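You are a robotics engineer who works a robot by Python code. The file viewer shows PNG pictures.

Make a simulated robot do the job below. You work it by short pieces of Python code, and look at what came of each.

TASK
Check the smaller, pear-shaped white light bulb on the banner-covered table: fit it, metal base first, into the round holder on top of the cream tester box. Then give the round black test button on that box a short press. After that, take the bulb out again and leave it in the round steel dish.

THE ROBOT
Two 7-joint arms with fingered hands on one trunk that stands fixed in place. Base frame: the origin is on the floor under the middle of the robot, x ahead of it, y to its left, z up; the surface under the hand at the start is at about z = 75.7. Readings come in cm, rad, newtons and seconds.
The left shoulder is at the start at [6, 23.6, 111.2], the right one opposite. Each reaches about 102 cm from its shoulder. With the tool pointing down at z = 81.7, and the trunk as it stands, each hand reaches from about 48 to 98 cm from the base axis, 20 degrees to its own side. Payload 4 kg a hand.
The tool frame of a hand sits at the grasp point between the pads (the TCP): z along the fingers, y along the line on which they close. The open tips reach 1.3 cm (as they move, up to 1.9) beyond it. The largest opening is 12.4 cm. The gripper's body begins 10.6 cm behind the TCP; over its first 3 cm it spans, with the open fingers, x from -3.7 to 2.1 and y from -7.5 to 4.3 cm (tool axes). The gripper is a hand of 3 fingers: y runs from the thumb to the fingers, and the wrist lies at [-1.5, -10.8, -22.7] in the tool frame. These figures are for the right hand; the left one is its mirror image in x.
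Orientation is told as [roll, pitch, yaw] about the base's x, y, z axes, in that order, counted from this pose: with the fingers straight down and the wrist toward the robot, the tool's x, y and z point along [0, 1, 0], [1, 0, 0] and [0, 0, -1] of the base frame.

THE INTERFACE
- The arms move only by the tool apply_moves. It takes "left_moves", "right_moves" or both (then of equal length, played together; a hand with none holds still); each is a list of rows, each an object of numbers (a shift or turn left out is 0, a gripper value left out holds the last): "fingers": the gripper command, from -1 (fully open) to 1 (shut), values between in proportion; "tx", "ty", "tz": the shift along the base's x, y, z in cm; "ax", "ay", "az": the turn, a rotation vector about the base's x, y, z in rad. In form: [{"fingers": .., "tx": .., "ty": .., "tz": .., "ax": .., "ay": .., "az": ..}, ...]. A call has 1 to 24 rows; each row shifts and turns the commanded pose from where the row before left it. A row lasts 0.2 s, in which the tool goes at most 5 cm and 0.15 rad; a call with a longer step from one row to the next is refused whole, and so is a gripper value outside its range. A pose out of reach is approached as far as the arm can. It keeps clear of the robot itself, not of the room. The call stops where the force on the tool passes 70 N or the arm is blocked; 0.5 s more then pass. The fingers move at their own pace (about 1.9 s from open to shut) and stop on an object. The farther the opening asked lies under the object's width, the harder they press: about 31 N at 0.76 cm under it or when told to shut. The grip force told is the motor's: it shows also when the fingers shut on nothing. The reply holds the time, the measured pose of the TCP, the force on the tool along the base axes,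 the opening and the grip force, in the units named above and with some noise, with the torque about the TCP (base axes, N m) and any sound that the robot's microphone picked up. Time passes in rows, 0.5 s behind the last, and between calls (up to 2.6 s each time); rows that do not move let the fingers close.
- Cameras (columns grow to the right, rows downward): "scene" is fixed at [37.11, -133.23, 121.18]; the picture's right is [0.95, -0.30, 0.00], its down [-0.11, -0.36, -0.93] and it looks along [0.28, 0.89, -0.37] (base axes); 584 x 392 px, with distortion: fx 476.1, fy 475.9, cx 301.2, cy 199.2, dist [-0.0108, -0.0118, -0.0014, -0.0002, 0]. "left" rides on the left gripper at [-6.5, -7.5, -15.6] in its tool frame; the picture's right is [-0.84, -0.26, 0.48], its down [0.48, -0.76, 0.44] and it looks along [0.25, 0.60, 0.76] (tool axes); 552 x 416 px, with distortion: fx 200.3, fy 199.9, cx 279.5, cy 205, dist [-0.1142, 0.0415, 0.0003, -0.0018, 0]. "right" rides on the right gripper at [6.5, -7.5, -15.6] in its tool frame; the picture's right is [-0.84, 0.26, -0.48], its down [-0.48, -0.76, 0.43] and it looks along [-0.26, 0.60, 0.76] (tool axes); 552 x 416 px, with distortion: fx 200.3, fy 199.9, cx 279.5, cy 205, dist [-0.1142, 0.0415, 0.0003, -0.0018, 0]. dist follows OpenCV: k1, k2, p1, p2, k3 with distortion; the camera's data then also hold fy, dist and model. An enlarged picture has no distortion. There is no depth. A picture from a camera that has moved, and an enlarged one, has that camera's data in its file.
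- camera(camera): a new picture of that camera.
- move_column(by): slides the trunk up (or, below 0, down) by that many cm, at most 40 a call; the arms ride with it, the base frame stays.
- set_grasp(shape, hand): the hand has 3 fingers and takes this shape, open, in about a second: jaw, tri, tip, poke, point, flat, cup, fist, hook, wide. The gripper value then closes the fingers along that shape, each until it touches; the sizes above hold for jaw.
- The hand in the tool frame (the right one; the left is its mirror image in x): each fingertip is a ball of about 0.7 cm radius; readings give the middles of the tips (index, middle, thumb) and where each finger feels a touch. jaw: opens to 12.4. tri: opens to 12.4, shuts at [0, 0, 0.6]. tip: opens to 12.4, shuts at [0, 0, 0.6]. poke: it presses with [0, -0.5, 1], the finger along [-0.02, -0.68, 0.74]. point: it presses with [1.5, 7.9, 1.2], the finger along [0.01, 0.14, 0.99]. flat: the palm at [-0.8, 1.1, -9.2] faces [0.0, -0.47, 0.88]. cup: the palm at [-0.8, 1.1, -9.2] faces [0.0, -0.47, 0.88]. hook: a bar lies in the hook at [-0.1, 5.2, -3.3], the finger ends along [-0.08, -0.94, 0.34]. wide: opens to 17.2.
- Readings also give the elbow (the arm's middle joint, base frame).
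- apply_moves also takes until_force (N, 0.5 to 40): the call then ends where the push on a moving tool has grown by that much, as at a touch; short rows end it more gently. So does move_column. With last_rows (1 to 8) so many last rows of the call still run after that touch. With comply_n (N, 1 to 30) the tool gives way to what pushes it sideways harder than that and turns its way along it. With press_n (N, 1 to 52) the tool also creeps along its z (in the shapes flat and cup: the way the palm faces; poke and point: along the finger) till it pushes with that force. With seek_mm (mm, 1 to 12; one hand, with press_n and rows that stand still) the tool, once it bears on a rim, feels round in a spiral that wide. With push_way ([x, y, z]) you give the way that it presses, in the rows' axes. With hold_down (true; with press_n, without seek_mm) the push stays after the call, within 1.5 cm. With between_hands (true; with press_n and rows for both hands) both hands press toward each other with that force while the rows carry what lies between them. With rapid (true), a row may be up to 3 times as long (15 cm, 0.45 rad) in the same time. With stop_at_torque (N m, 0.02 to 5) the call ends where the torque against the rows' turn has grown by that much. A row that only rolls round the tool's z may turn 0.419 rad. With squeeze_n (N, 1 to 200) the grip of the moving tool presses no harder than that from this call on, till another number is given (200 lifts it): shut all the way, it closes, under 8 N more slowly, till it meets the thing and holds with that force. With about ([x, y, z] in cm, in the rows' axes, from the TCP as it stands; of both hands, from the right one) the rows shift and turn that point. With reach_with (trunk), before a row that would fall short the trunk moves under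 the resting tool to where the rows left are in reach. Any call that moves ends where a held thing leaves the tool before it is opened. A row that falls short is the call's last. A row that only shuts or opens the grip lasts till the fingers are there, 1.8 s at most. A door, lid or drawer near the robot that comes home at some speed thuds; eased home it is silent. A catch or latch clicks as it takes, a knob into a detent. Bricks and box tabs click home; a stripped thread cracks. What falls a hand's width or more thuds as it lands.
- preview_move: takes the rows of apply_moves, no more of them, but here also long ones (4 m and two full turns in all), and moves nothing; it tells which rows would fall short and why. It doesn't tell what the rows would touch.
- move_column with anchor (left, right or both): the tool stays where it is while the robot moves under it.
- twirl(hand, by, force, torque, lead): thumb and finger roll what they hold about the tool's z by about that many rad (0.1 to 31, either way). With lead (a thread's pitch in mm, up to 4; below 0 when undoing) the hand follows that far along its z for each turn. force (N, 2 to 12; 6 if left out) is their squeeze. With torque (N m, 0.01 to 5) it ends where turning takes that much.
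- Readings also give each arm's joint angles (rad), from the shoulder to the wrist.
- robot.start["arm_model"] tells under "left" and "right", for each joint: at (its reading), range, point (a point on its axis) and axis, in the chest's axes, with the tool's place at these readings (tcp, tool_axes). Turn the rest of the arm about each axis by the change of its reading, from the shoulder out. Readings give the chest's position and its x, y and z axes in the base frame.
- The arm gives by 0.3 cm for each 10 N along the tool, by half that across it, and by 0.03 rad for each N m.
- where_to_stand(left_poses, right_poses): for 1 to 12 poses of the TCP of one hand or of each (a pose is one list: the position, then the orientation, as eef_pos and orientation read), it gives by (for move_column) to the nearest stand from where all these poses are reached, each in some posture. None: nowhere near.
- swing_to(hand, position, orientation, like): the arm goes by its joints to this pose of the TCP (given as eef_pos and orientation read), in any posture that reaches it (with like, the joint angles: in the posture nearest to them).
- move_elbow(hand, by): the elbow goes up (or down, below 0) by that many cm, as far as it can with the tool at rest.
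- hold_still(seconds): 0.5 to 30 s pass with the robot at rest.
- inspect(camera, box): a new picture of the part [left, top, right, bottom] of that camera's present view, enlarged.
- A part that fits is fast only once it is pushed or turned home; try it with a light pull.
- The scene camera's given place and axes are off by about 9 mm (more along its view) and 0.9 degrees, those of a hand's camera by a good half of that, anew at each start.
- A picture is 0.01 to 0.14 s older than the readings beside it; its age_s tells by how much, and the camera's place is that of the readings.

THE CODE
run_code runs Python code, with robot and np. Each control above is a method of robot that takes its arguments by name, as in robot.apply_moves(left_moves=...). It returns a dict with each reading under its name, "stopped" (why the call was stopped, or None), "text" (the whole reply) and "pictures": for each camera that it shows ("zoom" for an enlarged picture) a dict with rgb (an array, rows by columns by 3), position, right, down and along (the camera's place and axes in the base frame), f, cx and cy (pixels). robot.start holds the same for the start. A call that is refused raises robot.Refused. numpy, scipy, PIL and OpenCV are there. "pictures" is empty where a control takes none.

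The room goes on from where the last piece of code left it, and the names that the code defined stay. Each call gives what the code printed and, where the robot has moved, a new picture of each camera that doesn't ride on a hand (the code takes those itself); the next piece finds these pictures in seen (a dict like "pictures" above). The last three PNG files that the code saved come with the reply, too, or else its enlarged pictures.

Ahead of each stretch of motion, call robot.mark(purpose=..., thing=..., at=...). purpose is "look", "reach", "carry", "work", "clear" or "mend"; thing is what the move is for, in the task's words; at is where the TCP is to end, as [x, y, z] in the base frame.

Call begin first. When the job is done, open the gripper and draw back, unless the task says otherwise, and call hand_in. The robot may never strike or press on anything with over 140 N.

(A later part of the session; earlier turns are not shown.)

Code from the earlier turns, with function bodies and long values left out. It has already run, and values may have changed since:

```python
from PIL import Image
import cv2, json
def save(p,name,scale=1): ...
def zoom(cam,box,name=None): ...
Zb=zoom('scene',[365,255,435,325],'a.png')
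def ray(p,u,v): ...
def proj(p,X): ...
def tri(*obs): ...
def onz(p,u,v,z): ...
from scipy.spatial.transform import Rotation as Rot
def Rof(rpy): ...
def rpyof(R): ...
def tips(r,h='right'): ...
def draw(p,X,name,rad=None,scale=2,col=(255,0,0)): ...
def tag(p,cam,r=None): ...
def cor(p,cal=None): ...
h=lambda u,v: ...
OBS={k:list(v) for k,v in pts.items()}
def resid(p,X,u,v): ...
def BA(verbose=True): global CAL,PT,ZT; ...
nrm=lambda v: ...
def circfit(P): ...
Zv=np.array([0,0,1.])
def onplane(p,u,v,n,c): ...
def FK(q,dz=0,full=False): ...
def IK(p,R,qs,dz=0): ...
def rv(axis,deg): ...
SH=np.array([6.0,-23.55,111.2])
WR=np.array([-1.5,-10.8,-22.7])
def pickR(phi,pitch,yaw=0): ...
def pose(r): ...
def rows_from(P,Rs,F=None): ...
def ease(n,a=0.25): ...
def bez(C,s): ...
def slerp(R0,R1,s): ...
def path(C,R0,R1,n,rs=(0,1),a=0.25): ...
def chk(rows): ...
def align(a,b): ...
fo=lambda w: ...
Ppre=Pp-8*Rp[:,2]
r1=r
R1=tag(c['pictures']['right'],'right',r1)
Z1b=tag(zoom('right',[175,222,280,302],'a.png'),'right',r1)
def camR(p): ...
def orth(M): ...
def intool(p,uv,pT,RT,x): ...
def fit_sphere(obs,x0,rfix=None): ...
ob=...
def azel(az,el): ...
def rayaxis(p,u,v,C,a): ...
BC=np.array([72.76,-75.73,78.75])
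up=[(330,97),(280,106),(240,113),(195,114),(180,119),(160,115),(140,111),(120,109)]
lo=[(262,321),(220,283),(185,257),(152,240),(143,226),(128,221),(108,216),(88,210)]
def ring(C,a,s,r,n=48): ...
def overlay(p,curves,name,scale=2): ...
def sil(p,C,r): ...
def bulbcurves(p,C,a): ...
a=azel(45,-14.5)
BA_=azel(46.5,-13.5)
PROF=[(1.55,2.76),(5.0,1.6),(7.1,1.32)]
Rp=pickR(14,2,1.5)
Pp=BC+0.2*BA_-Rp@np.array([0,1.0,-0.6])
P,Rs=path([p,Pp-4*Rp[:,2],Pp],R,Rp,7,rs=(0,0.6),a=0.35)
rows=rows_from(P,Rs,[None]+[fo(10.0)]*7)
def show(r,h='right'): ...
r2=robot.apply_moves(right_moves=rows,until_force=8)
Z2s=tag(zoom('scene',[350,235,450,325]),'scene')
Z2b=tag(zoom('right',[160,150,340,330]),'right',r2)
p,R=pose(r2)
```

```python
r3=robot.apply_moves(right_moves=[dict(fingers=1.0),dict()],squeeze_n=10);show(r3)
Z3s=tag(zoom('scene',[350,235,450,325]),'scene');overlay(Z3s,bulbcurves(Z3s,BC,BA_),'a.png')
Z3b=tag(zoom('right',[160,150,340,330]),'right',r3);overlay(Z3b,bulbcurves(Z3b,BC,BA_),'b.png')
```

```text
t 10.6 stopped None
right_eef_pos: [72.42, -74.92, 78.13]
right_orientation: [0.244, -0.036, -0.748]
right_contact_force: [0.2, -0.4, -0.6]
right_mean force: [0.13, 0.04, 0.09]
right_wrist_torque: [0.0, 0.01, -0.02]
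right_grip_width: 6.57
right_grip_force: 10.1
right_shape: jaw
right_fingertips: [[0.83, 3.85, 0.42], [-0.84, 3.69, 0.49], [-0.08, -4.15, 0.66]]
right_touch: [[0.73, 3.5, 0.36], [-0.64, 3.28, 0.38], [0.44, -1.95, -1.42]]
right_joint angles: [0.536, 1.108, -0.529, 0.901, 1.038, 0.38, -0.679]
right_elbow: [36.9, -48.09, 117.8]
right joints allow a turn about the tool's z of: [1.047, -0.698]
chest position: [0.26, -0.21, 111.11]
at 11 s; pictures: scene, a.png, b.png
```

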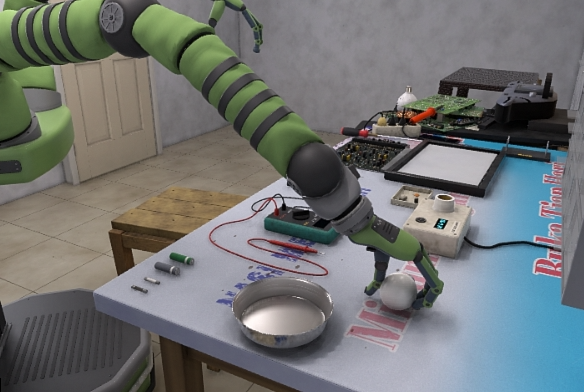

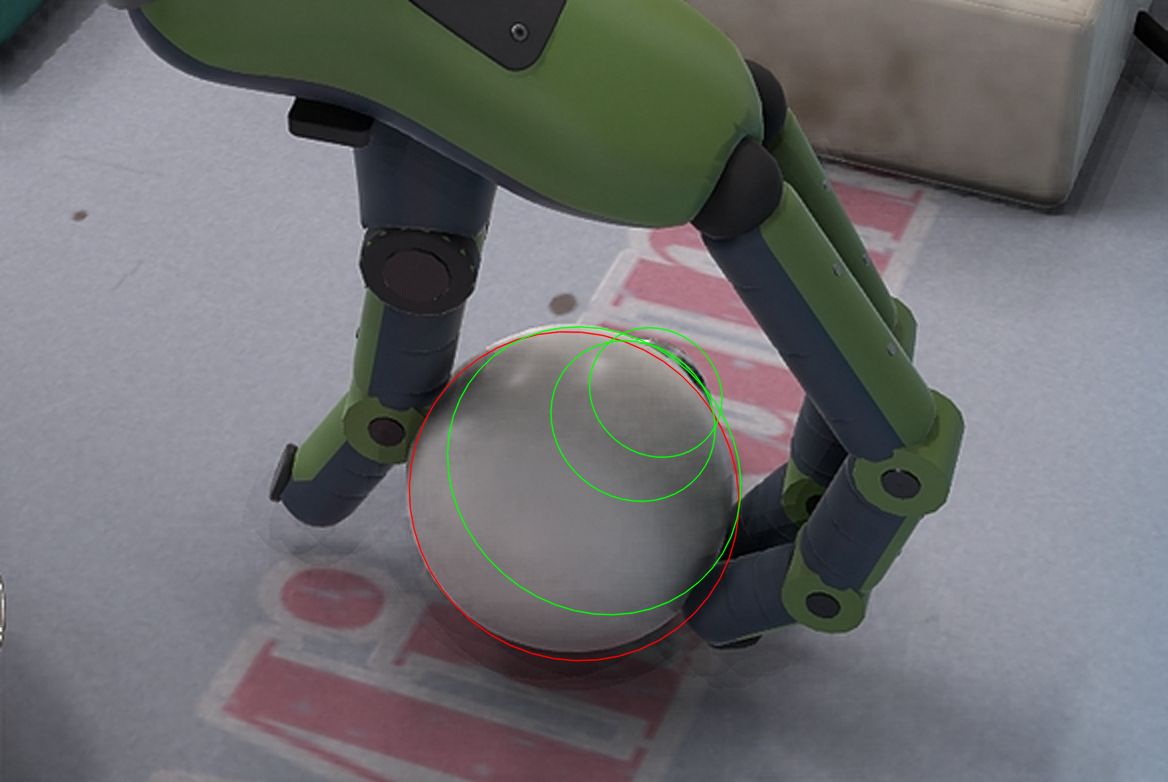

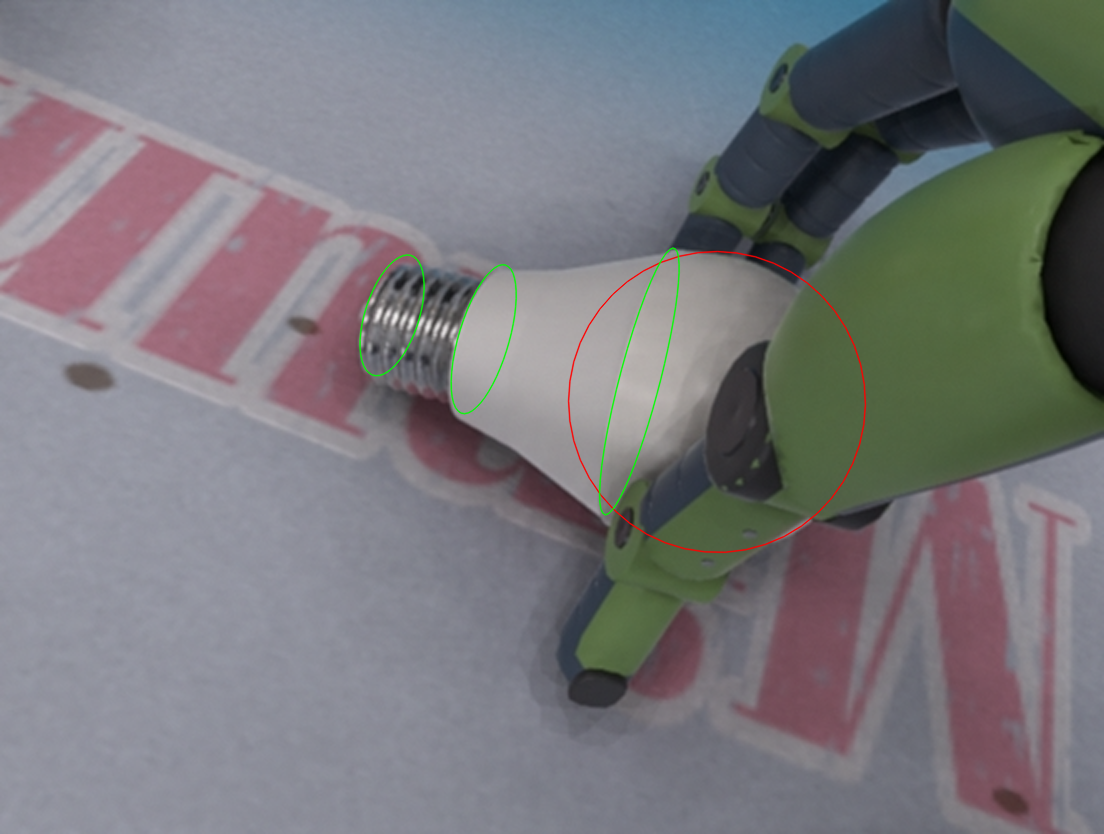

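```python
p3,Rt3=pose(r3)
ct=Rt3.T@(BC-p3)+[0,-0.08,-0.05]; at=Rt3.T@azel(47.3,-13.5); print(ct,at)
HOL=np.array([96.08,-52.3,83.28])
for psi in (65,70,75,80,85,90):
    Ri=rv(Zv,psi)@align(Rt3@at,-Zv)@Rt3; Pi=HOL+[0,0,5.2]-Ri@ct
    print(psi,round(np.degrees(Rot.from_matrix(Ri@Rt3.T).magnitude())),round(np.linalg.norm(Pi+Ri@WR-SH),1),Ri[:,2],Pi+Ri@[6.5,-7.5,-15.6],Pi+Ri@WR)
Ri=rv(Zv,78)@align(Rt3@at,-Zv)@Rt3; Pab=HOL+[0,0,9.4]-Ri@ct
P,Rs=path([p3,p3+[0,0,16],Pab+[-8,-8,5],Pab],Rt3,Ri,20,rs=(0.08,0.95),a=0.22)
rows=rows_from(P,Rs);print(chk(rows))
q=np.array(r3['right_joint angles'])
for p,R in list(zip(P,Rs))[::2]:
    q,e=IK(p,R,q);tip=p+R@(ct+7.9*at);cam=p+R@[6.5,-7.5,-15.6]
    print('tip',tip,'cam',cam,'wrist',p+R@WR,'q',q,round(e,2))
print(robot.preview_move(right_moves=rows)['text'])
```

```text
[-0.21  0.74 -0.71] [ 0.89 -0.01  0.46]
65 97 74.4 [ 0.37 -0.81 -0.46] [ 81.86 -40.83  89.3 ] [ 77.67 -39.85  99.64]
70 100 73.8 [ 0.44 -0.77 -0.46] [ 80.91 -42.11  89.3 ] [ 76.66 -41.5   99.64]
75 103 73.4 [ 0.5  -0.73 -0.46] [ 80.08 -43.47  89.3 ] [ 75.79 -43.24  99.64]
80 106 73.3 [ 0.57 -0.68 -0.46] [ 79.37 -44.9   89.3 ] [ 75.08 -45.04  99.64]
85 109 73.3 [ 0.62 -0.63 -0.46] [ 78.79 -46.38  89.3 ] [ 74.52 -46.9   99.64]
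90 113 73.6 [ 0.68 -0.58 -0.46] [ 78.34 -47.91  89.3 ] [ 74.13 -48.8   99.64]
n 20 max step 2.44 cm 0.125 rad
tip [ 77.9  -70.04  76.95] cam [ 68.21 -67.55  94.56] wrist [ 59.22 -72.14  99.39] q [ 0.54  1.13 -0.55  0.87  1.03  0.4  -0.65] 0.0
tip [ 77.96 -69.99  78.63] cam [ 68.27 -67.5   96.23] wrist [ 59.28 -72.08 101.07] q [ 0.52  1.1  -0.56  0.89  1.02  0.41 -0.64] 0.0
tip [ 78.25 -69.05  82.16] cam [ 68.43 -65.56  99.52] wrist [ 59.86 -70.34 104.9 ] q [ 0.47  1.02 -0.54  0.97  0.99  0.36 -0.75] 0.0
tip [ 79.3  -67.06  85.18] cam [ 69.01 -61.81 101.81] wrist [ 61.27 -66.72 108.24] q [ 0.43  0.92 -0.44  1.07  0.92  0.22 -0.98] 0.0
tip [ 81.21 -64.6   87.13] cam [ 70.18 -57.87 102.73] wrist [ 63.29 -62.56 110.19] q [ 0.41  0.87 -0.32  1.12  0.81  0.09 -1.16] 0.0
tip [ 83.63 -62.03  88.06] cam [ 71.66 -54.17 102.38] wrist [ 65.55 -58.32 110.79] q [ 0.39  0.86 -0.21  1.14  0.67 -0.02 -1.29] 0.0
tip [ 86.35 -59.55  88.19] cam [ 73.26 -51.   101.05] wrist [ 67.85 -54.33 110.27] q [ 0.37  0.89 -0.13  1.13  0.51 -0.11 -1.4 ] 0.0
tip [ 89.26 -57.26  87.7 ] cam [ 74.96 -48.48  99.04] wrist [ 70.11 -50.74 108.87] q [ 0.35  0.94 -0.07  1.1   0.34 -0.17 -1.49] 0.0
tip [ 92.29 -55.16  86.69] cam [ 76.78 -46.64  96.53] wrist [ 72.31 -47.67 106.74] q [ 0.34  1.01 -0.03  1.03  0.17 -0.2  -1.58] 0.0
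tip [ 94.97 -53.4   85.4 ] cam [ 78.53 -45.42  94.12] wrist [ 74.23 -45.41 104.46] q [ 0.33  1.1   0.01  0.95  0.03 -0.2  -1.65] 0.0
tip [ 96.08 -52.3   84.78] cam [ 79.64 -44.32  93.5 ] wrist [ 75.34 -44.31 103.84] q [ 0.3   1.14 -0.03  0.89  0.07 -0.18 -1.65] 0.0
every row is in reach
right fingertips at the last pose, as now bent (base frame): [[98.9, -50.8, 91.2], [99.2, -51.5, 92.7], [92.8, -56.1, 91.7]]
at 11 s; pictures: scene
```

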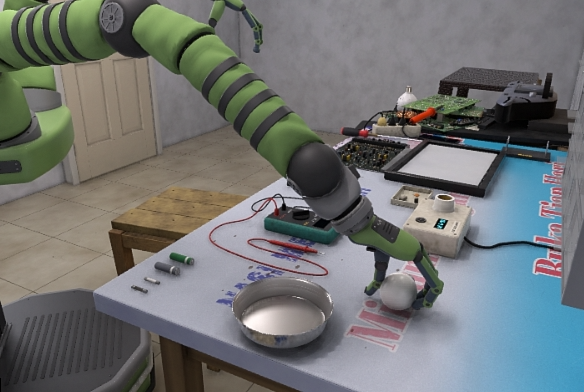

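```python
robot.mark(purpose='carry',thing='light bulb into the round holder on the tester box',at=[float(x) for x in Pab-[0,0,4.2]])
r4=robot.apply_moves(right_moves=rows+[dict()]);show(r4);print(Pab,rpyof(Ri))
R4=tag(robot.camera(camera='right')['pictures']['right'],'right',r4);save(R4,'c.png',2)
p4,Rt4=pose(r4);C4=p4+Rt4@ct;a4=Rt4@at
Z4s=tag(zoom('scene',[405,135,485,225]),'scene');Z4b=tag(zoom('right',[150,185,270,275]),'right',r4)
holc=lambda H:[(ring(H,-Zv,0,1.5),(255,0,255)),(ring(H,-Zv,0,2.04),(255,0,255))]
overlay(Z4s,bulbcurves(Z4s,C4,a4)+holc(HOL),'a.png');overlay(Z4b,bulbcurves(Z4b,C4,a4)+holc(HOL),'b.png')
```

```text
t 15.2 stopped None
right_eef_pos: [95.62, -52.97, 92.0]
right_orientation: [-1.093, -0.016, 0.656]
right_contact_force: [0.0, 0.7, -1.3]
right_wrist_torque: [-0.02, -0.02, 0.02]
right_grip_width: 6.54
right_grip_force: 10.4
right_shape: jaw
right_fingertips: [[0.83, 3.85, 0.42], [-0.84, 3.69, 0.49], [0.06, -4.09, 0.7]]
right_touch: [[0.88, 3.53, 0.3], [-0.69, 3.27, 0.4], [0.36, -2.02, -1.33]]
right_joint angles: [0.326, 1.121, 0.042, 0.93, 0.096, -0.209, -1.738]
right_elbow: [41.68, -39.2, 120.06]
right joints allow a turn about the tool's z of: [1.745, -0.698]
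chest position: [0.26, -0.14, 111.26]
[ 95.82 -53.17  92.16] [-1.09 -0.01  0.65]
at 15 s; pictures: scene, c.png, a.png, b.png
```

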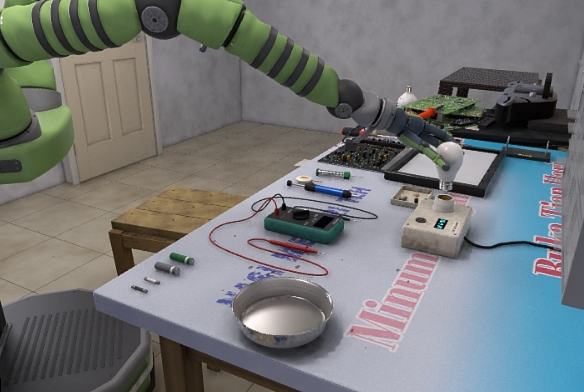

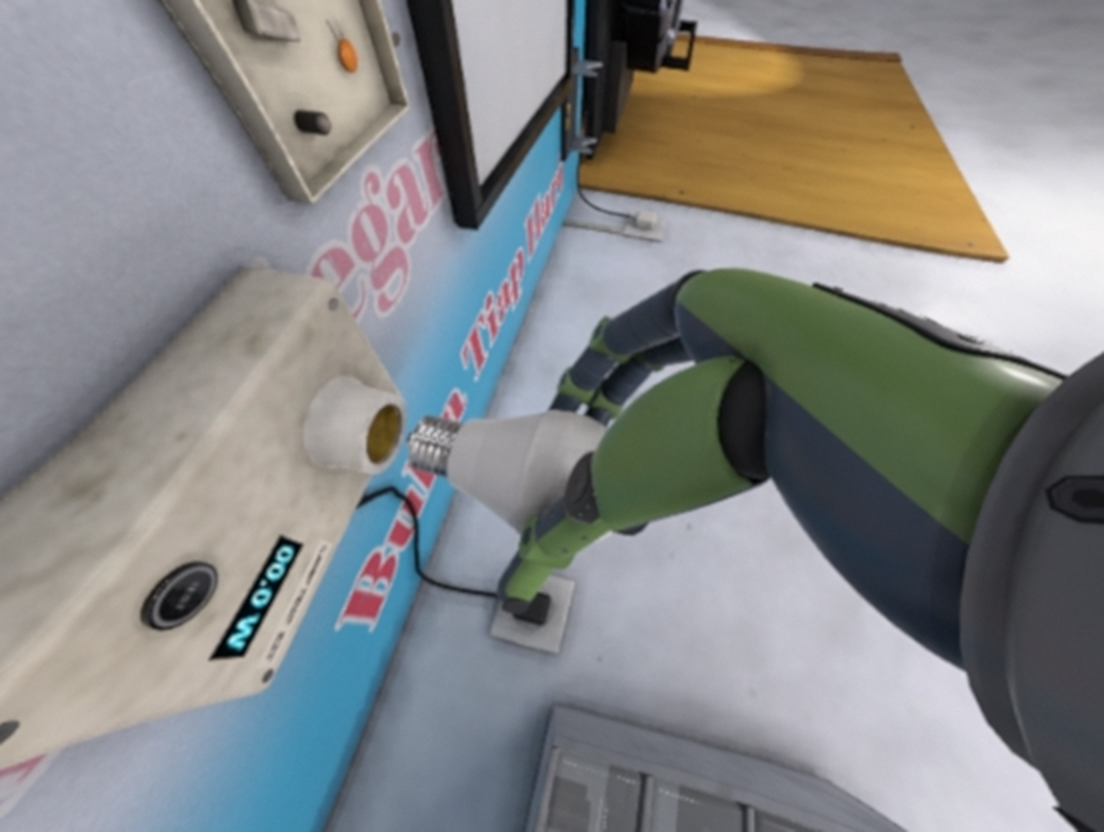

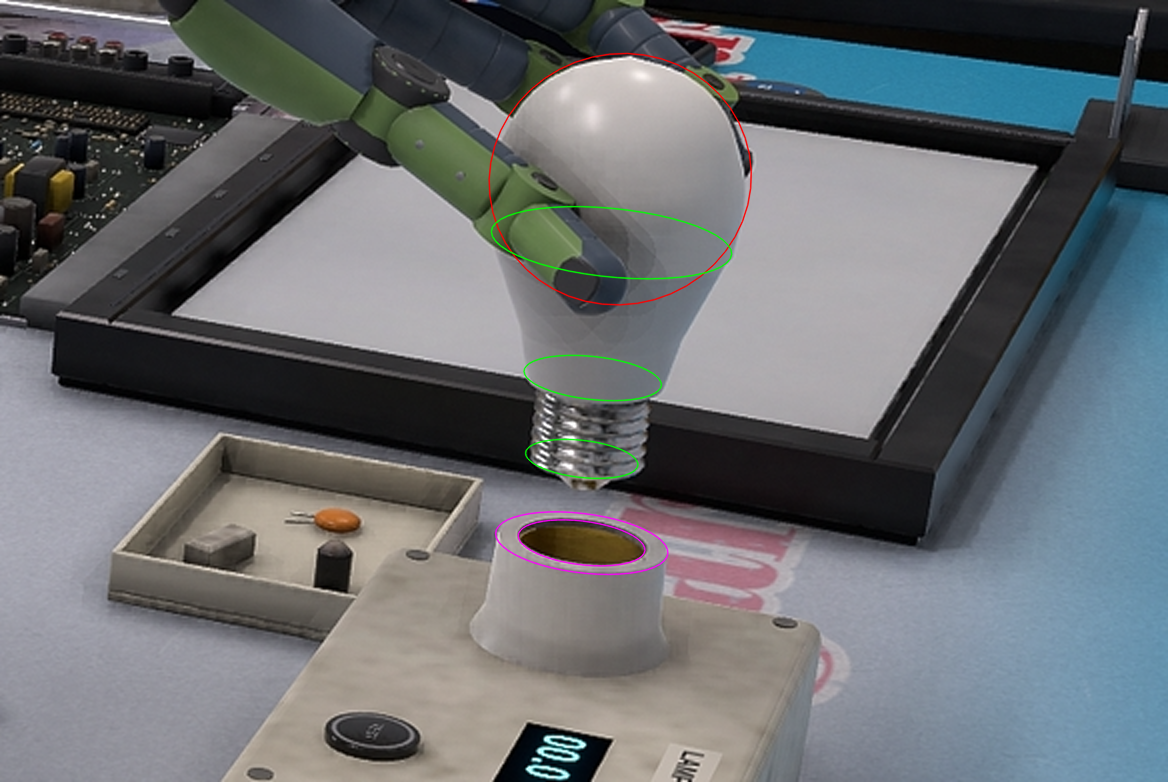

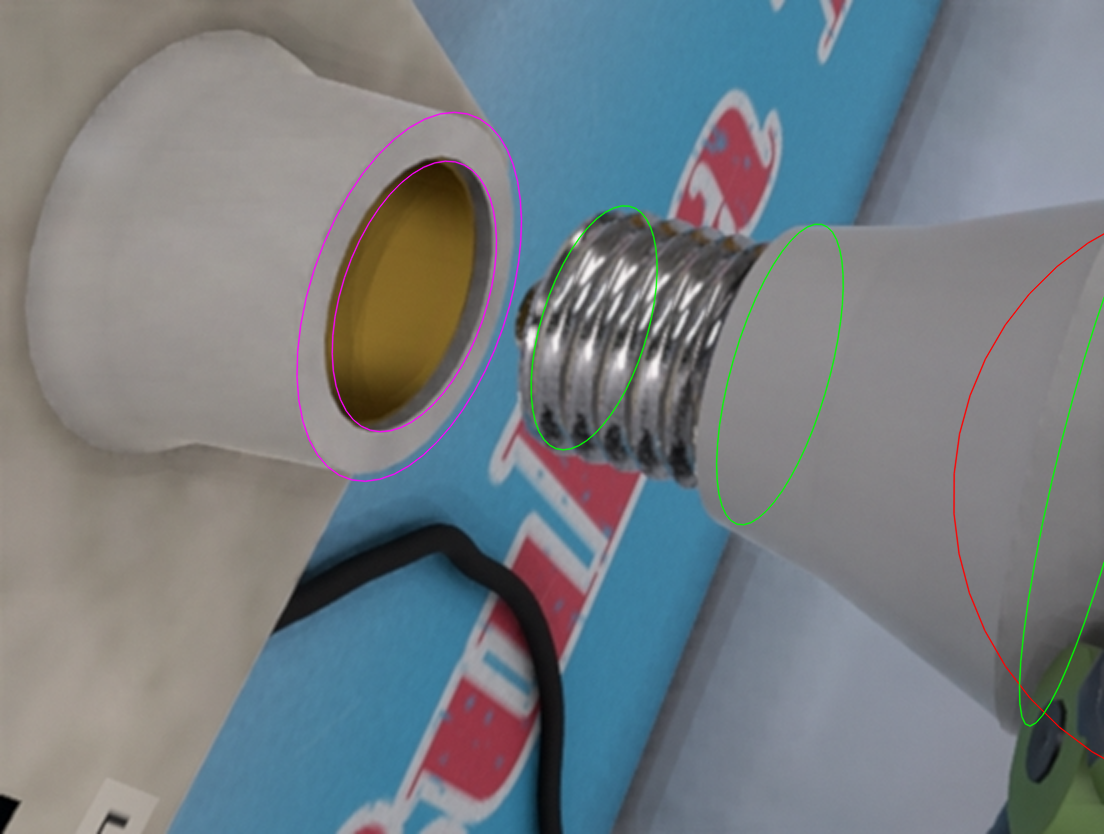

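```python
Z4t=tag(zoom('scene',[425,170,465,212],'a.png'),'scene')
Z4u=tag(zoom('right',[40,255,170,335],'b.png'),'right',r4)
ra=lambda p,L,C,a:[rayaxis(p,*h(u,v),C,a) for u,v in L]
print('hand: holder edges',ra(Z4b,[(320,76),(440,108),(200,442),(345,472)],HOL,Zv))
print('hand: base edges  ',ra(Z4b,[(630,209),(705,228),(738,236),(550,449),(615,464),(683,484),(800,226),(712,512),(1100,201),(1005,724)],HOL,Zv))
print('scene: holder',ra(Z4s,[(496,540),(668,555),(487,595),(663,615)],HOL,Zv))
print('scene: bulb',ra(Z4s,[(535,405),(650,410),(531,445),(645,455),(525,365),(667,380),(745,205),(732,258),(490,235)],HOL,Zv))
for p in (Z4b,Z4s):
    o,d=ray(cor(p),*proj(cor(p),HOL)[0]);print('normal',nrm(np.cross(d,Zv)))
print('tip',tri((cor(Z4b),*h(520,312)),(cor(Z4s),*h(586,488))),'holder',tri((cor(Z4b),*h(409,293)),(cor(Z4s),*h(582,542))))
```

```text
hand: holder edges [(-1.75, -2.08), (-0.3, -2.03), (-1.74, 2.06), (-0.09, 1.98)]
hand: base edges   [(2.06, -1.43), (2.93, -1.42), (3.3, -1.41), (1.95, 1.24), (2.69, 1.22), (3.46, 1.25), (3.95, -1.67), (3.86, 1.45), (7.06, -2.63), (7.43, 2.74)]
scene: holder [(-0.21, -2.0), (-0.04, 2.06), (-1.69, -2.04), (-1.62, 2.15)]
scene: bulb [(3.4, -1.5), (3.61, 1.16), (2.36, -1.47), (2.45, 1.19), (4.39, -1.86), (4.42, 1.45), (8.96, 2.62), (7.63, 2.51), (7.57, -3.05)]
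normal [-0.42 -0.91  0.  ]
normal [ 0.81 -0.59  0.  ]
tip (array([ 96.06, -52.17,  84.57]), [0.09, 0.09]) holder (array([ 96.09, -52.29,  83.22]), [0.06, 0.06])
at 15 s; pictures: a.png, b.png
```

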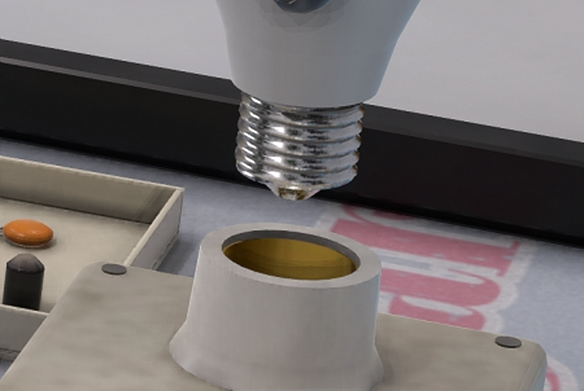

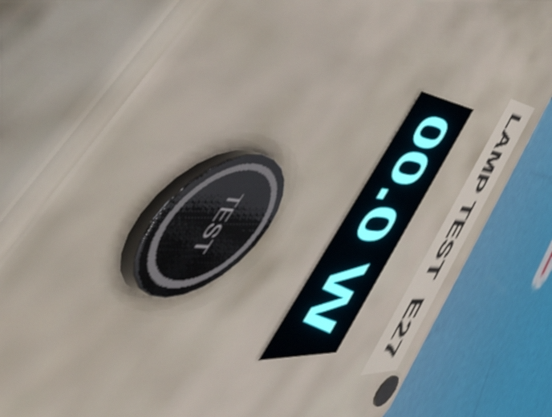

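```python
ab=np.array([95.95,-52.16,85.5])-p4
rows=[dict(tx=0.07,ty=-0.07,tz=-0.3,ay=0.01,ax=-0.0035),dict(tx=0.065,ty=-0.07,tz=-0.45,ay=0.01,ax=-0.0035)]+[dict(tz=-d) for d in [0.45,0.45,0.45,0.4,0.3,0.2]+[0.12]*13]
r5=robot.apply_moves(right_moves=rows,about=[float(x) for x in ab],until_force=3.5);show(r5)
p5,Rt5=pose(r5);C5=p5+Rt5@ct;a5=Rt5@at;print('down',p5-p4)
Z5s=tag(zoom('scene',[415,150,485,220],'a.png'),'scene');Z5b=tag(zoom('right',[150,185,290,290],'b.png'),'right',r5)
```

```text
t 19.8 stopped stopped in row 20 (right hand): the force on the tool changed by as much as was asked; the commanded pose now lies on the row's line, as far along as the tool got
right_eef_pos: [95.97, -53.25, 88.08]
right_orientation: [-1.085, 0.005, 0.657]
right_contact_force: [0.6, 0.0, 2.5]
right_wrist_torque: [0.04, 0.01, 0.0]
right_grip_width: 6.49
right_grip_force: 9.6
right_shape: jaw
right_fingertips: [[0.83, 3.85, 0.42], [-0.84, 3.69, 0.49], [-0.07, -4.15, 0.71]]
right_touch: [[0.97, 3.44, 0.46], [-0.62, 3.23, 0.57], [0.42, -2.02, -1.36]]
right_joint angles: [0.337, 1.204, 0.035, 0.848, 0.073, -0.197, -1.728]
right_elbow: [42.45, -38.96, 116.76]
right joints allow a turn about the tool's z of: [1.571, -0.698]
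chest position: [0.24, -0.13, 111.26]
heard: click
stopped in row 20 (right hand): the force on the tool changed by as much as was asked; the commanded pose now lies on the row's line, as far along as the tool got
down [ 0.35 -0.28 -3.92]
at 20 s; pictures: scene, a.png, b.png
```

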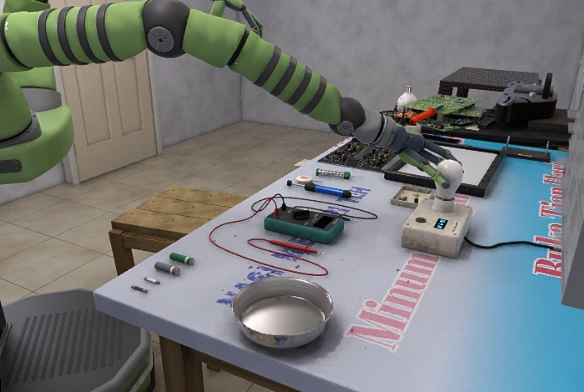

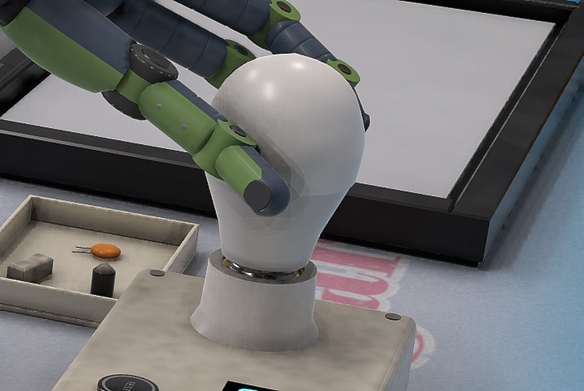

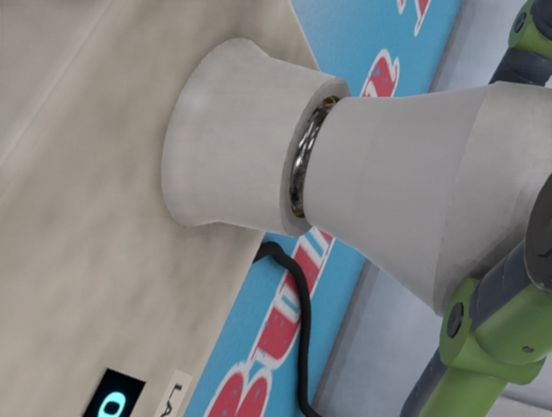

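```python
print('held middle',[intool(Z3s,uv,p3,Rt3,x) for uv,x in [((722,612),-.9),((822,604),-1.6),((900,483),-1.7),((735,185),-2.2)]])
print('held thumb',[intool(Z3s,uv,p3,Rt3,x) for uv,x in [((320,490),0),((386,431),-.8),((415,272),-1.1)]])
OBS['button'].append((Z4u,214,224));OBS['sBR'].append((Z4u,386,390));OBS['holder'].append((Z4b,*h(409,293)));OBS['sFL'].append((R4,*h(333,304)))
BA(False);print({k:PT[k] for k in('button','holder','sFL','sFR')},ZT)
BUT=PT['button'].copy();HOL=PT['holder'].copy();CB=np.array([HOL[0],HOL[1],88.6]);print('C5',C5,a5)
def handpts(w):
    segs=[]
    for x0,x1 in((.83,1.2),(-.87,-1.0)):
        segs.append(([ (x0,w/2+.6,.5),((x0+x1)/2,w/2+2.55,-.95),(x1,min(8.1,w/2+3.8),-4.5),(x1,3.2,-9.3)],[.72,.9,1.0,1.2]))
    segs.append(([(0,-(w/2+.85),.65),(0,-(w/2-1.0),-1.9),(0,-max(w/2-2.3,0),-6.1),(0,-2.5,-11)],[.8,.9,1.15,1.8]))
    Q=[];r=[]
    for S_,rr in segs:
        for i in range(3):
            for t in np.linspace(0,1,6): Q.append((1-t)*np.array(S_[i])+t*np.array(S_[i+1]));r.append((1-t)*rr[i]+t*rr[i+1])
    return np.array(Q),np.array(r)
BS=[(0,2.97),(1.2,2.6),(2.5,2.2),(3.8,1.8),(5,1.6),(6,2.05),(7,2.3)]
def clr_bulb(p,R,w,C=None):
    C=CB if C is None else C
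    Q,r=handpts(w);X=p+Q@R.T
    return min((np.linalg.norm(X-(C-s*Zv),axis=1)-r-rb).min() for s,rb in BS)
Rb=Rot.from_rotvec(Rt5[:,1]*np.radians(22)).as_matrix()@Rt5
if Rb[2,2]>Rt5[2,2]: Rb=Rot.from_rotvec(-Rt5[:,1]*np.radians(22)).as_matrix()@Rt5
Rb=rv(Zv,-5)@Rb
IDX=np.array([0.8,0.7,0.5]); Pb=BUT+[0,0,0.7]-Rb@IDX; Pb1=Pb+[0,0,1.5]
print('down in tool',Rb.T@-Zv,'d',np.linalg.norm(Pb+Rb@WR-SH),'cam',Pb+Rb@[6.5,-7.5,-15.6])
z5,y5=Rt5[:,2],Rt5[:,1]
P,Rs=path([p5,p5-11*z5+1.5*y5,Pb1-7*z5-1*y5+[0,0,2],Pb1],Rt5,Rb,15,rs=(0.2,0.9),a=0.25)
Wd=[8.8]*6+list(np.linspace(8.8,0,9)[1:])+[0,0]
for i,(p,R) in enumerate(zip(P,Rs)): print(i,p,round(Wd[i],1),round(clr_bulb(p,R,Wd[i]),2),round(clr_bulb(p,R,Wd[max(i-2,0)]),2),round(clr_bulb(p,R,Wd[min(i+2,15)]),2))
```

```text
held middle [array([-0.9 ,  3.74,  0.78]), array([-1.6 ,  5.64, -0.77]), array([-1.7 ,  6.88, -4.23]), array([ -2.2 ,   4.09, -10.71])]
held thumb [array([ 0.  , -4.13,  0.93]), array([-0.8 , -2.5 , -1.87]), array([-1.1 , -1.74, -6.29])]
{'button': array([ 88.12, -56.32,  80.89]), 'holder': array([ 96.06, -52.29,  83.23]), 'sFL': array([ 95.35, -46.52,  80.69]), 'sFR': array([ 84.67, -57.23,  80.69])} 75.68548200602207
C5 [ 96.24 -52.37  88.59] [-0.02 -0.   -1.  ]
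down in tool [0.64 0.   0.76] d 71.80813569966615 cam [ 73.3  -48.3   90.26]
0 [ 95.97 -53.25  88.08] 8.8 0.31 0.31 0.31
1 [ 95.82 -52.99  88.23] 8.8 0.37 0.37 0.37
2 [ 95.38 -52.28  88.66] 8.8 0.69 0.69 0.69
3 [ 94.61 -51.29  89.26] 8.8 1.0 1.0 1.0
4 [ 93.51 -50.31  89.87] 8.8 1.4 1.4 0.96
5 [ 92.15 -49.61  90.32] 8.8 1.79 1.79 1.17
6 [ 90.58 -49.42  90.47] 7.7 1.8 2.0 1.56
7 [ 89.06 -49.82  90.22] 6.6 1.88 1.92 2.05
8 [ 87.83 -50.67  89.64] 5.5 2.16 1.8 2.68
9 [ 86.97 -51.75  88.84] 4.4 2.49 1.97 3.02
10 [ 86.48 -52.95  87.9 ] 3.3 2.52 1.88 3.28
11 [ 86.35 -54.16  86.86] 2.2 2.79 1.92 3.72
12 [ 86.59 -55.31  85.78] 1.1 3.0 2.08 3.46
13 [ 87.06 -56.21  84.83] 0.0 2.96 2.03 2.96
14 [ 87.51 -56.76  84.21] 0 2.54 2.06 2.54
15 [ 87.69 -56.93  83.99] 0 2.4 2.4 2.4
at 20 s; pictures: none, as the robot has not moved
```

```python
rows=[dict(fingers=fo(8.8))]+rows_from(P,Rs,[fo(w) for w in Wd]);print(chk(rows[1:]))
print(robot.preview_move(right_moves=rows)['text'])
robot.mark(purpose='clear',thing='light bulb seated in the holder',at=[float(x) for x in P[5]])
r6a=robot.apply_moves(right_moves=rows[:1]);show(r6a)
robot.mark(purpose='reach',thing='round black test button',at=[float(x) for x in Pb1])
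r6=robot.apply_moves(right_moves=rows[1:]+[dict()]);show(r6);print(Pb1,rpyof(Rb))
t6=tips(r6);print(t6,BUT)
Z6s=tag(zoom('scene',[395,150,480,240]),'scene');Z6b=tag(zoom('right',[215,195,325,290]),'right',r6)
def cross(X,s=.3): return [(np.array([X-s*e,X+s*e]),(0,255,255)) for e in np.eye(3)]
for Z,n in((Z6s,'a.png'),(Z6b,'b.png')): overlay(Z,[(sil(Z,t,.7),(255,0,0)) for t in t6]+[(ring(BUT,Zv,0,1.1),(0,255,0)),(np.array([BUT,BUT+[0,0,3]]),(0,255,0))]+(bulbcurves(Z,CB,-Zv) if n=='a.png' else []),n)
R6=tag(robot.camera(camera='right')['pictures']['right'],'right',r6);save(R6,'c.png',2)
```

```text
n 15 max step 1.60 cm 0.046 rad
every row is in reach
right fingertips at the last pose, as now bent (base frame): [[90.8, -54.5, 83.0], [91.4, -55.7, 84.1], [84.5, -59.5, 83.4]]
t 21.2 stopped None
right_eef_pos: [96.06, -53.22, 88.05]
right_orientation: [-1.087, 0.007, 0.657]
right_contact_force: [0.0, -0.3, -0.9]
right_mean force: [-0.22, -0.25, 1.02]
right_wrist_torque: [-0.02, -0.02, 0.01]
right_grip_width: 8.76
right_grip_force: 0.0
right_shape: jaw
right_fingertips: [[0.83, 5.09, 0.57], [-0.91, 5.18, 0.49], [-0.06, -5.15, 0.36]]
right_joint angles: [0.339, 1.203, 0.038, 0.853, 0.072, -0.199, -1.728]
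right_elbow: [42.42, -38.92, 116.68]
right joints allow a turn about the tool's z of: [1.571, -0.698]
chest position: [0.26, -0.13, 111.26]
t 25.0 stopped None
right_eef_pos: [87.7, -56.91, 84.04]
right_orientation: [-0.705, 0.003, 0.567]
right_contact_force: [0.2, -0.6, -0.1]
right_wrist_torque: [0.02, 0.0, 0.02]
right_grip_width: 0.0
right_grip_force: 10.5
right_shape: jaw
right_fingertips: [[0.82, 0.33, 0.49], [-0.87, 0.3, 0.5], [0.03, -0.66, 0.69]]
right_joint angles: [0.429, 1.07, 0.03, 1.0, 0.19, 0.065, -1.602]
right_elbow: [39.22, -43.37, 120.74]
right joints allow a turn about the tool's z of: [2.269, -0.698]
chest position: [0.25, -0.15, 111.26]
[ 87.69 -56.93  83.99] [-0.7   0.01  0.57]
[[ 87.81 -56.48  83.13]
 [ 88.48 -57.58  84.22]
 [ 87.37 -57.62  83.5 ]] [ 88.12 -56.32  80.89]
at 25 s; pictures: scene, a.png, b.png, c.png
```

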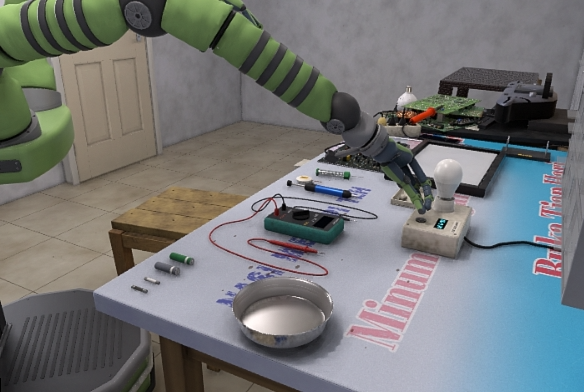

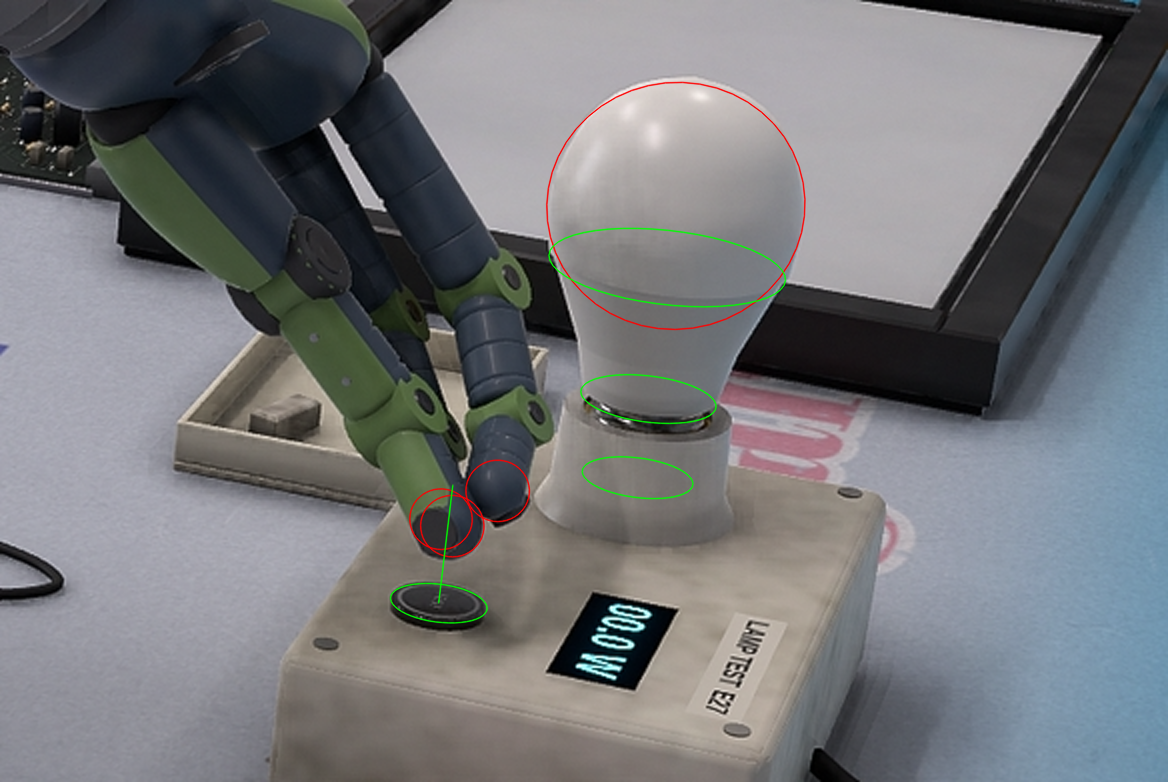

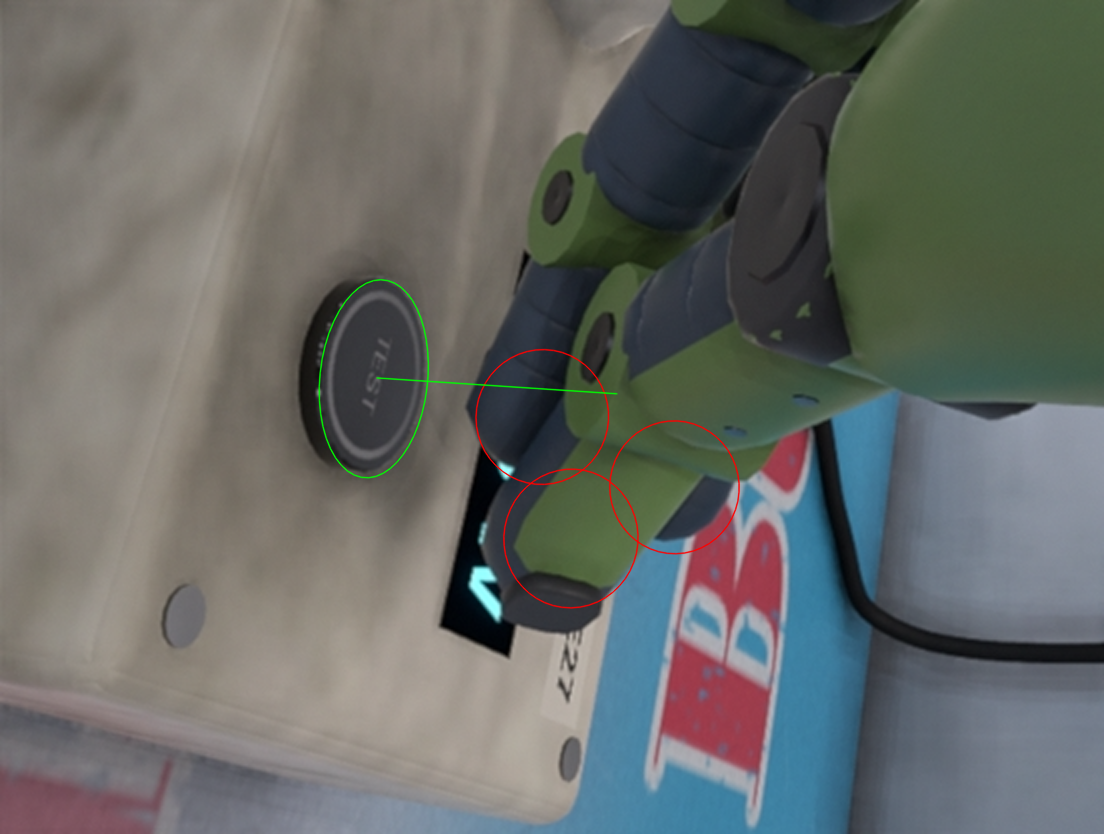

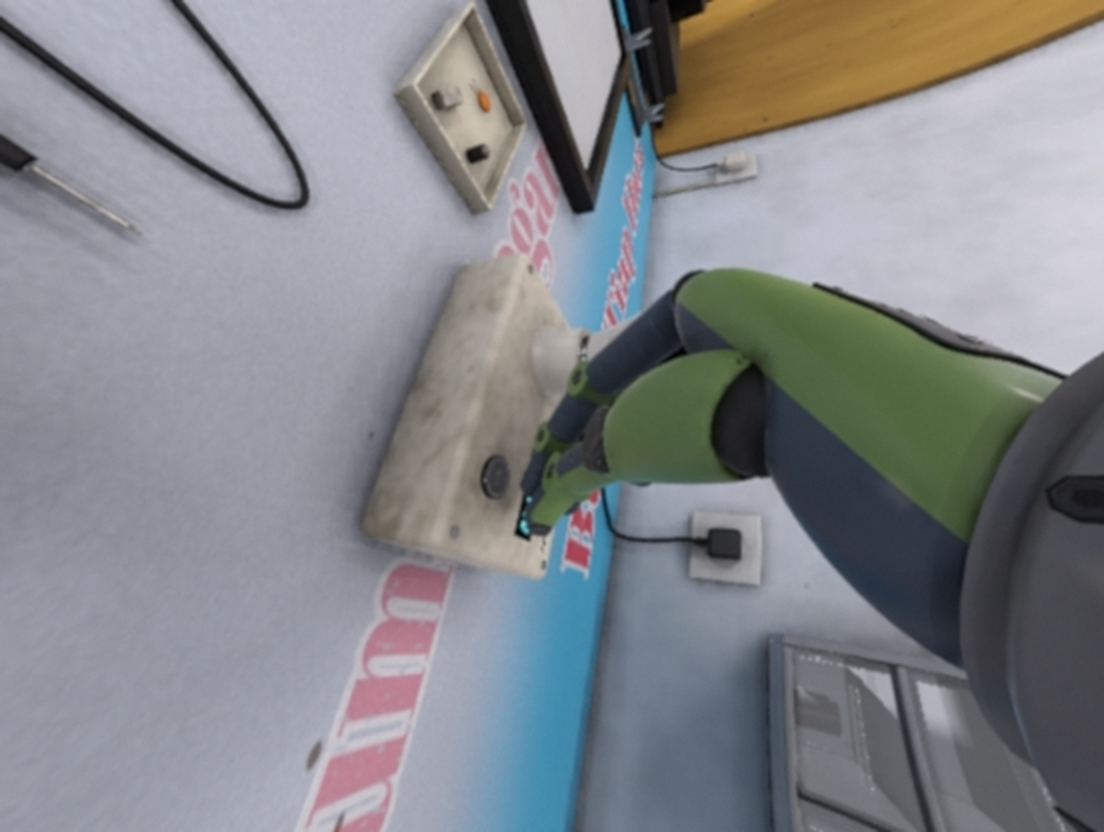

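```python
rows=[dict(tx=.17,ty=.2,tz=-.4),dict(tx=.17,ty=.2,tz=-.45),dict(tx=.1,ty=.11,tz=-.35),dict(tz=-.2)]+[dict(tz=-.13)]*9+[dict(tz=0.8),dict(tz=1.0)]
robot.mark(purpose='work',thing='round black test button',at=[88.14,-56.4,81.6])
r7=robot.apply_moves(right_moves=rows,until_force=7,last_rows=2)
S7=robot.camera(camera='scene')['pictures']['scene']
Z7s=tag(zoom('scene',[395,150,480,240],'a.png'),'scene');show(r7);print(tips(r7))
save(S7,'b.png',2)
```

```text
t 28.4 stopped None
right_eef_pos: [88.14, -56.5, 84.16]
right_orientation: [-0.705, 0.004, 0.567]
right_contact_force: [-0.2, 0.6, -0.6]
right_wrist_torque: [0.03, -0.01, -0.01]
right_grip_width: 0.0
right_grip_force: 10.0
right_shape: jaw
right_fingertips: [[0.86, 0.17, 0.43], [-0.98, 0.33, 0.48], [-0.1, -0.55, 0.76]]
right_joint angles: [0.414, 1.075, 0.014, 0.99, 0.187, 0.07, -1.58]
right_elbow: [39.73, -42.73, 120.92]
right joints allow a turn about the tool's z of: [2.094, -0.698]
a touch in row 10; it went on from row 14
chest position: [0.25, -0.15, 111.26]
heard: click
[[ 88.08 -56.09  83.27]
 [ 88.99 -57.21  84.43]
 [ 87.98 -57.28  83.65]]
at 28 s; pictures: scene, a.png, b.png
```

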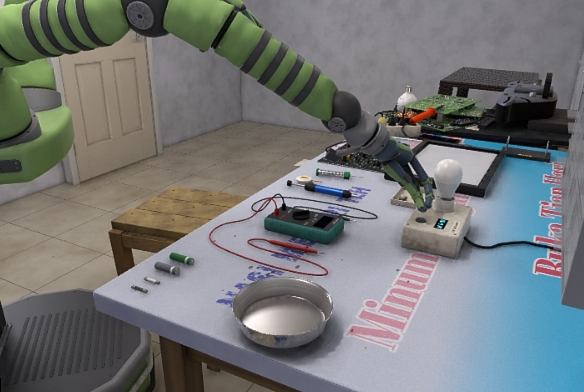

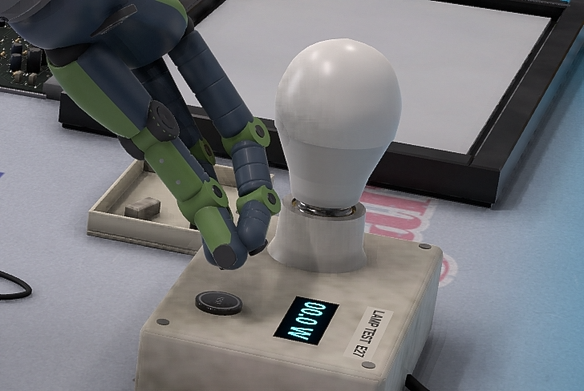

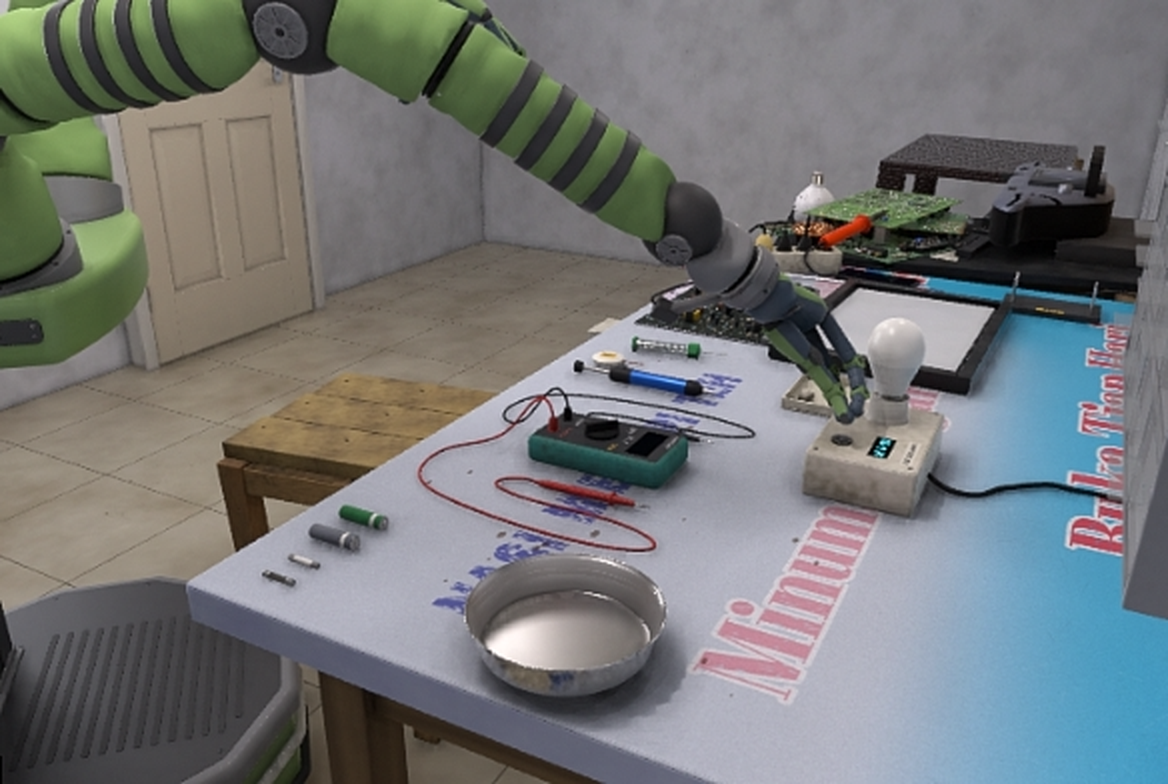

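```python
p7,Rt7=pose(r7); Pg=CB-Rt5@ct; print(Pg)
P,Rs=path([p7,p7-7*z5-1*y5+[0,0,2],Pg-11*z5+1.5*y5,Pg],Rt7,Rt5,16,rs=(0.1,0.75),a=0.28)
Wd=[0,0]+list(np.linspace(0,8.9,9)[1:])+[8.9]*7
cl=[[round(clr_bulb(p,R,Wd[int(np.clip(i+k,0,16))]),1) for k in(-2,0,1)] for i,(p,R) in enumerate(zip(P,Rs))];print(cl)
rows=rows_from(P,Rs,[fo(w) for w in Wd]);print(chk(rows))
assert np.min(cl)>0.2
print(robot.preview_move(right_moves=rows)['text'])
robot.mark(purpose='reach',thing='light bulb in the holder',at=[float(x) for x in Pg])
r8=robot.apply_moves(right_moves=rows);show(r8)
p8,Rt8=pose(r8);print('bulb in tool',Rt8.T@(CB-p8))
Z8s=tag(zoom('scene',[405,140,485,220]),'scene');Z8b=tag(zoom('right',[160,150,340,330]),'right',r8)
overlay(Z8s,bulbcurves(Z8s,CB,-Zv),'a.png');overlay(Z8b,bulbcurves(Z8b,CB,-Zv),'b.png')
```

```text
[ 95.79 -53.16  88.09]
[[np.float64(1.9), np.float64(1.9), np.float64(1.9)], [np.float64(2.0), np.float64(2.0), np.float64(1.6)], [np.float64(2.4), np.float64(1.9), np.float64(1.5)], [np.float64(2.9), np.float64(1.9), np.float64(1.5)], [np.float64(2.8), np.float64(1.9), np.float64(1.4)], [np.float64(2.6), np.float64(1.8), np.float64(1.5)], [np.float64(2.5), np.float64(2.0), np.float64(1.8)], [np.float64(2.5), np.float64(2.0), np.float64(1.8)], [np.float64(2.2), np.float64(2.0), np.float64(2.0)], [np.float64(2.0), np.float64(2.2), np.float64(2.2)], [np.float64(1.9), np.float64(2.1), np.float64(2.1)], [np.float64(1.8), np.float64(1.8), np.float64(1.8)], [np.float64(1.3), np.float64(1.3), np.float64(1.3)], [np.float64(0.9), np.float64(0.9), np.float64(0.9)], [np.float64(0.8), np.float64(0.8), np.float64(0.8)], [np.float64(0.5), np.float64(0.5), np.float64(0.5)], [np.float64(0.5), np.float64(0.5), np.float64(0.5)]]
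n 16 max step 1.50 cm 0.047 rad
every row is in reach
right fingertips at the last pose, as now bent (base frame): [[95.9, -52.9, 87.3], [96.6, -53.6, 88.9], [95.8, -53.9, 88.0]]
t 32.0 stopped None
right_eef_pos: [95.87, -52.96, 88.15]
right_orientation: [-1.079, 0.002, 0.652]
right_contact_force: [-0.5, 0.9, -0.3]
right_wrist_torque: [-0.01, -0.01, 0.0]
right_grip_width: 8.85
right_grip_force: 0.0
right_shape: jaw
right_fingertips: [[0.75, 5.14, 0.55], [-0.89, 5.13, 0.48], [0.04, -5.23, 0.42]]
right_joint angles: [0.309, 1.192, -0.028, 0.871, 0.026, -0.202, -1.618]
right_elbow: [42.71, -38.27, 117.62]
right joints allow a turn about the tool's z of: [1.571, -0.698]
chest position: [0.26, -0.13, 111.26]
bulb in tool [-0.2   0.55 -0.58]
at 32 s; pictures: scene, a.png, b.png
```

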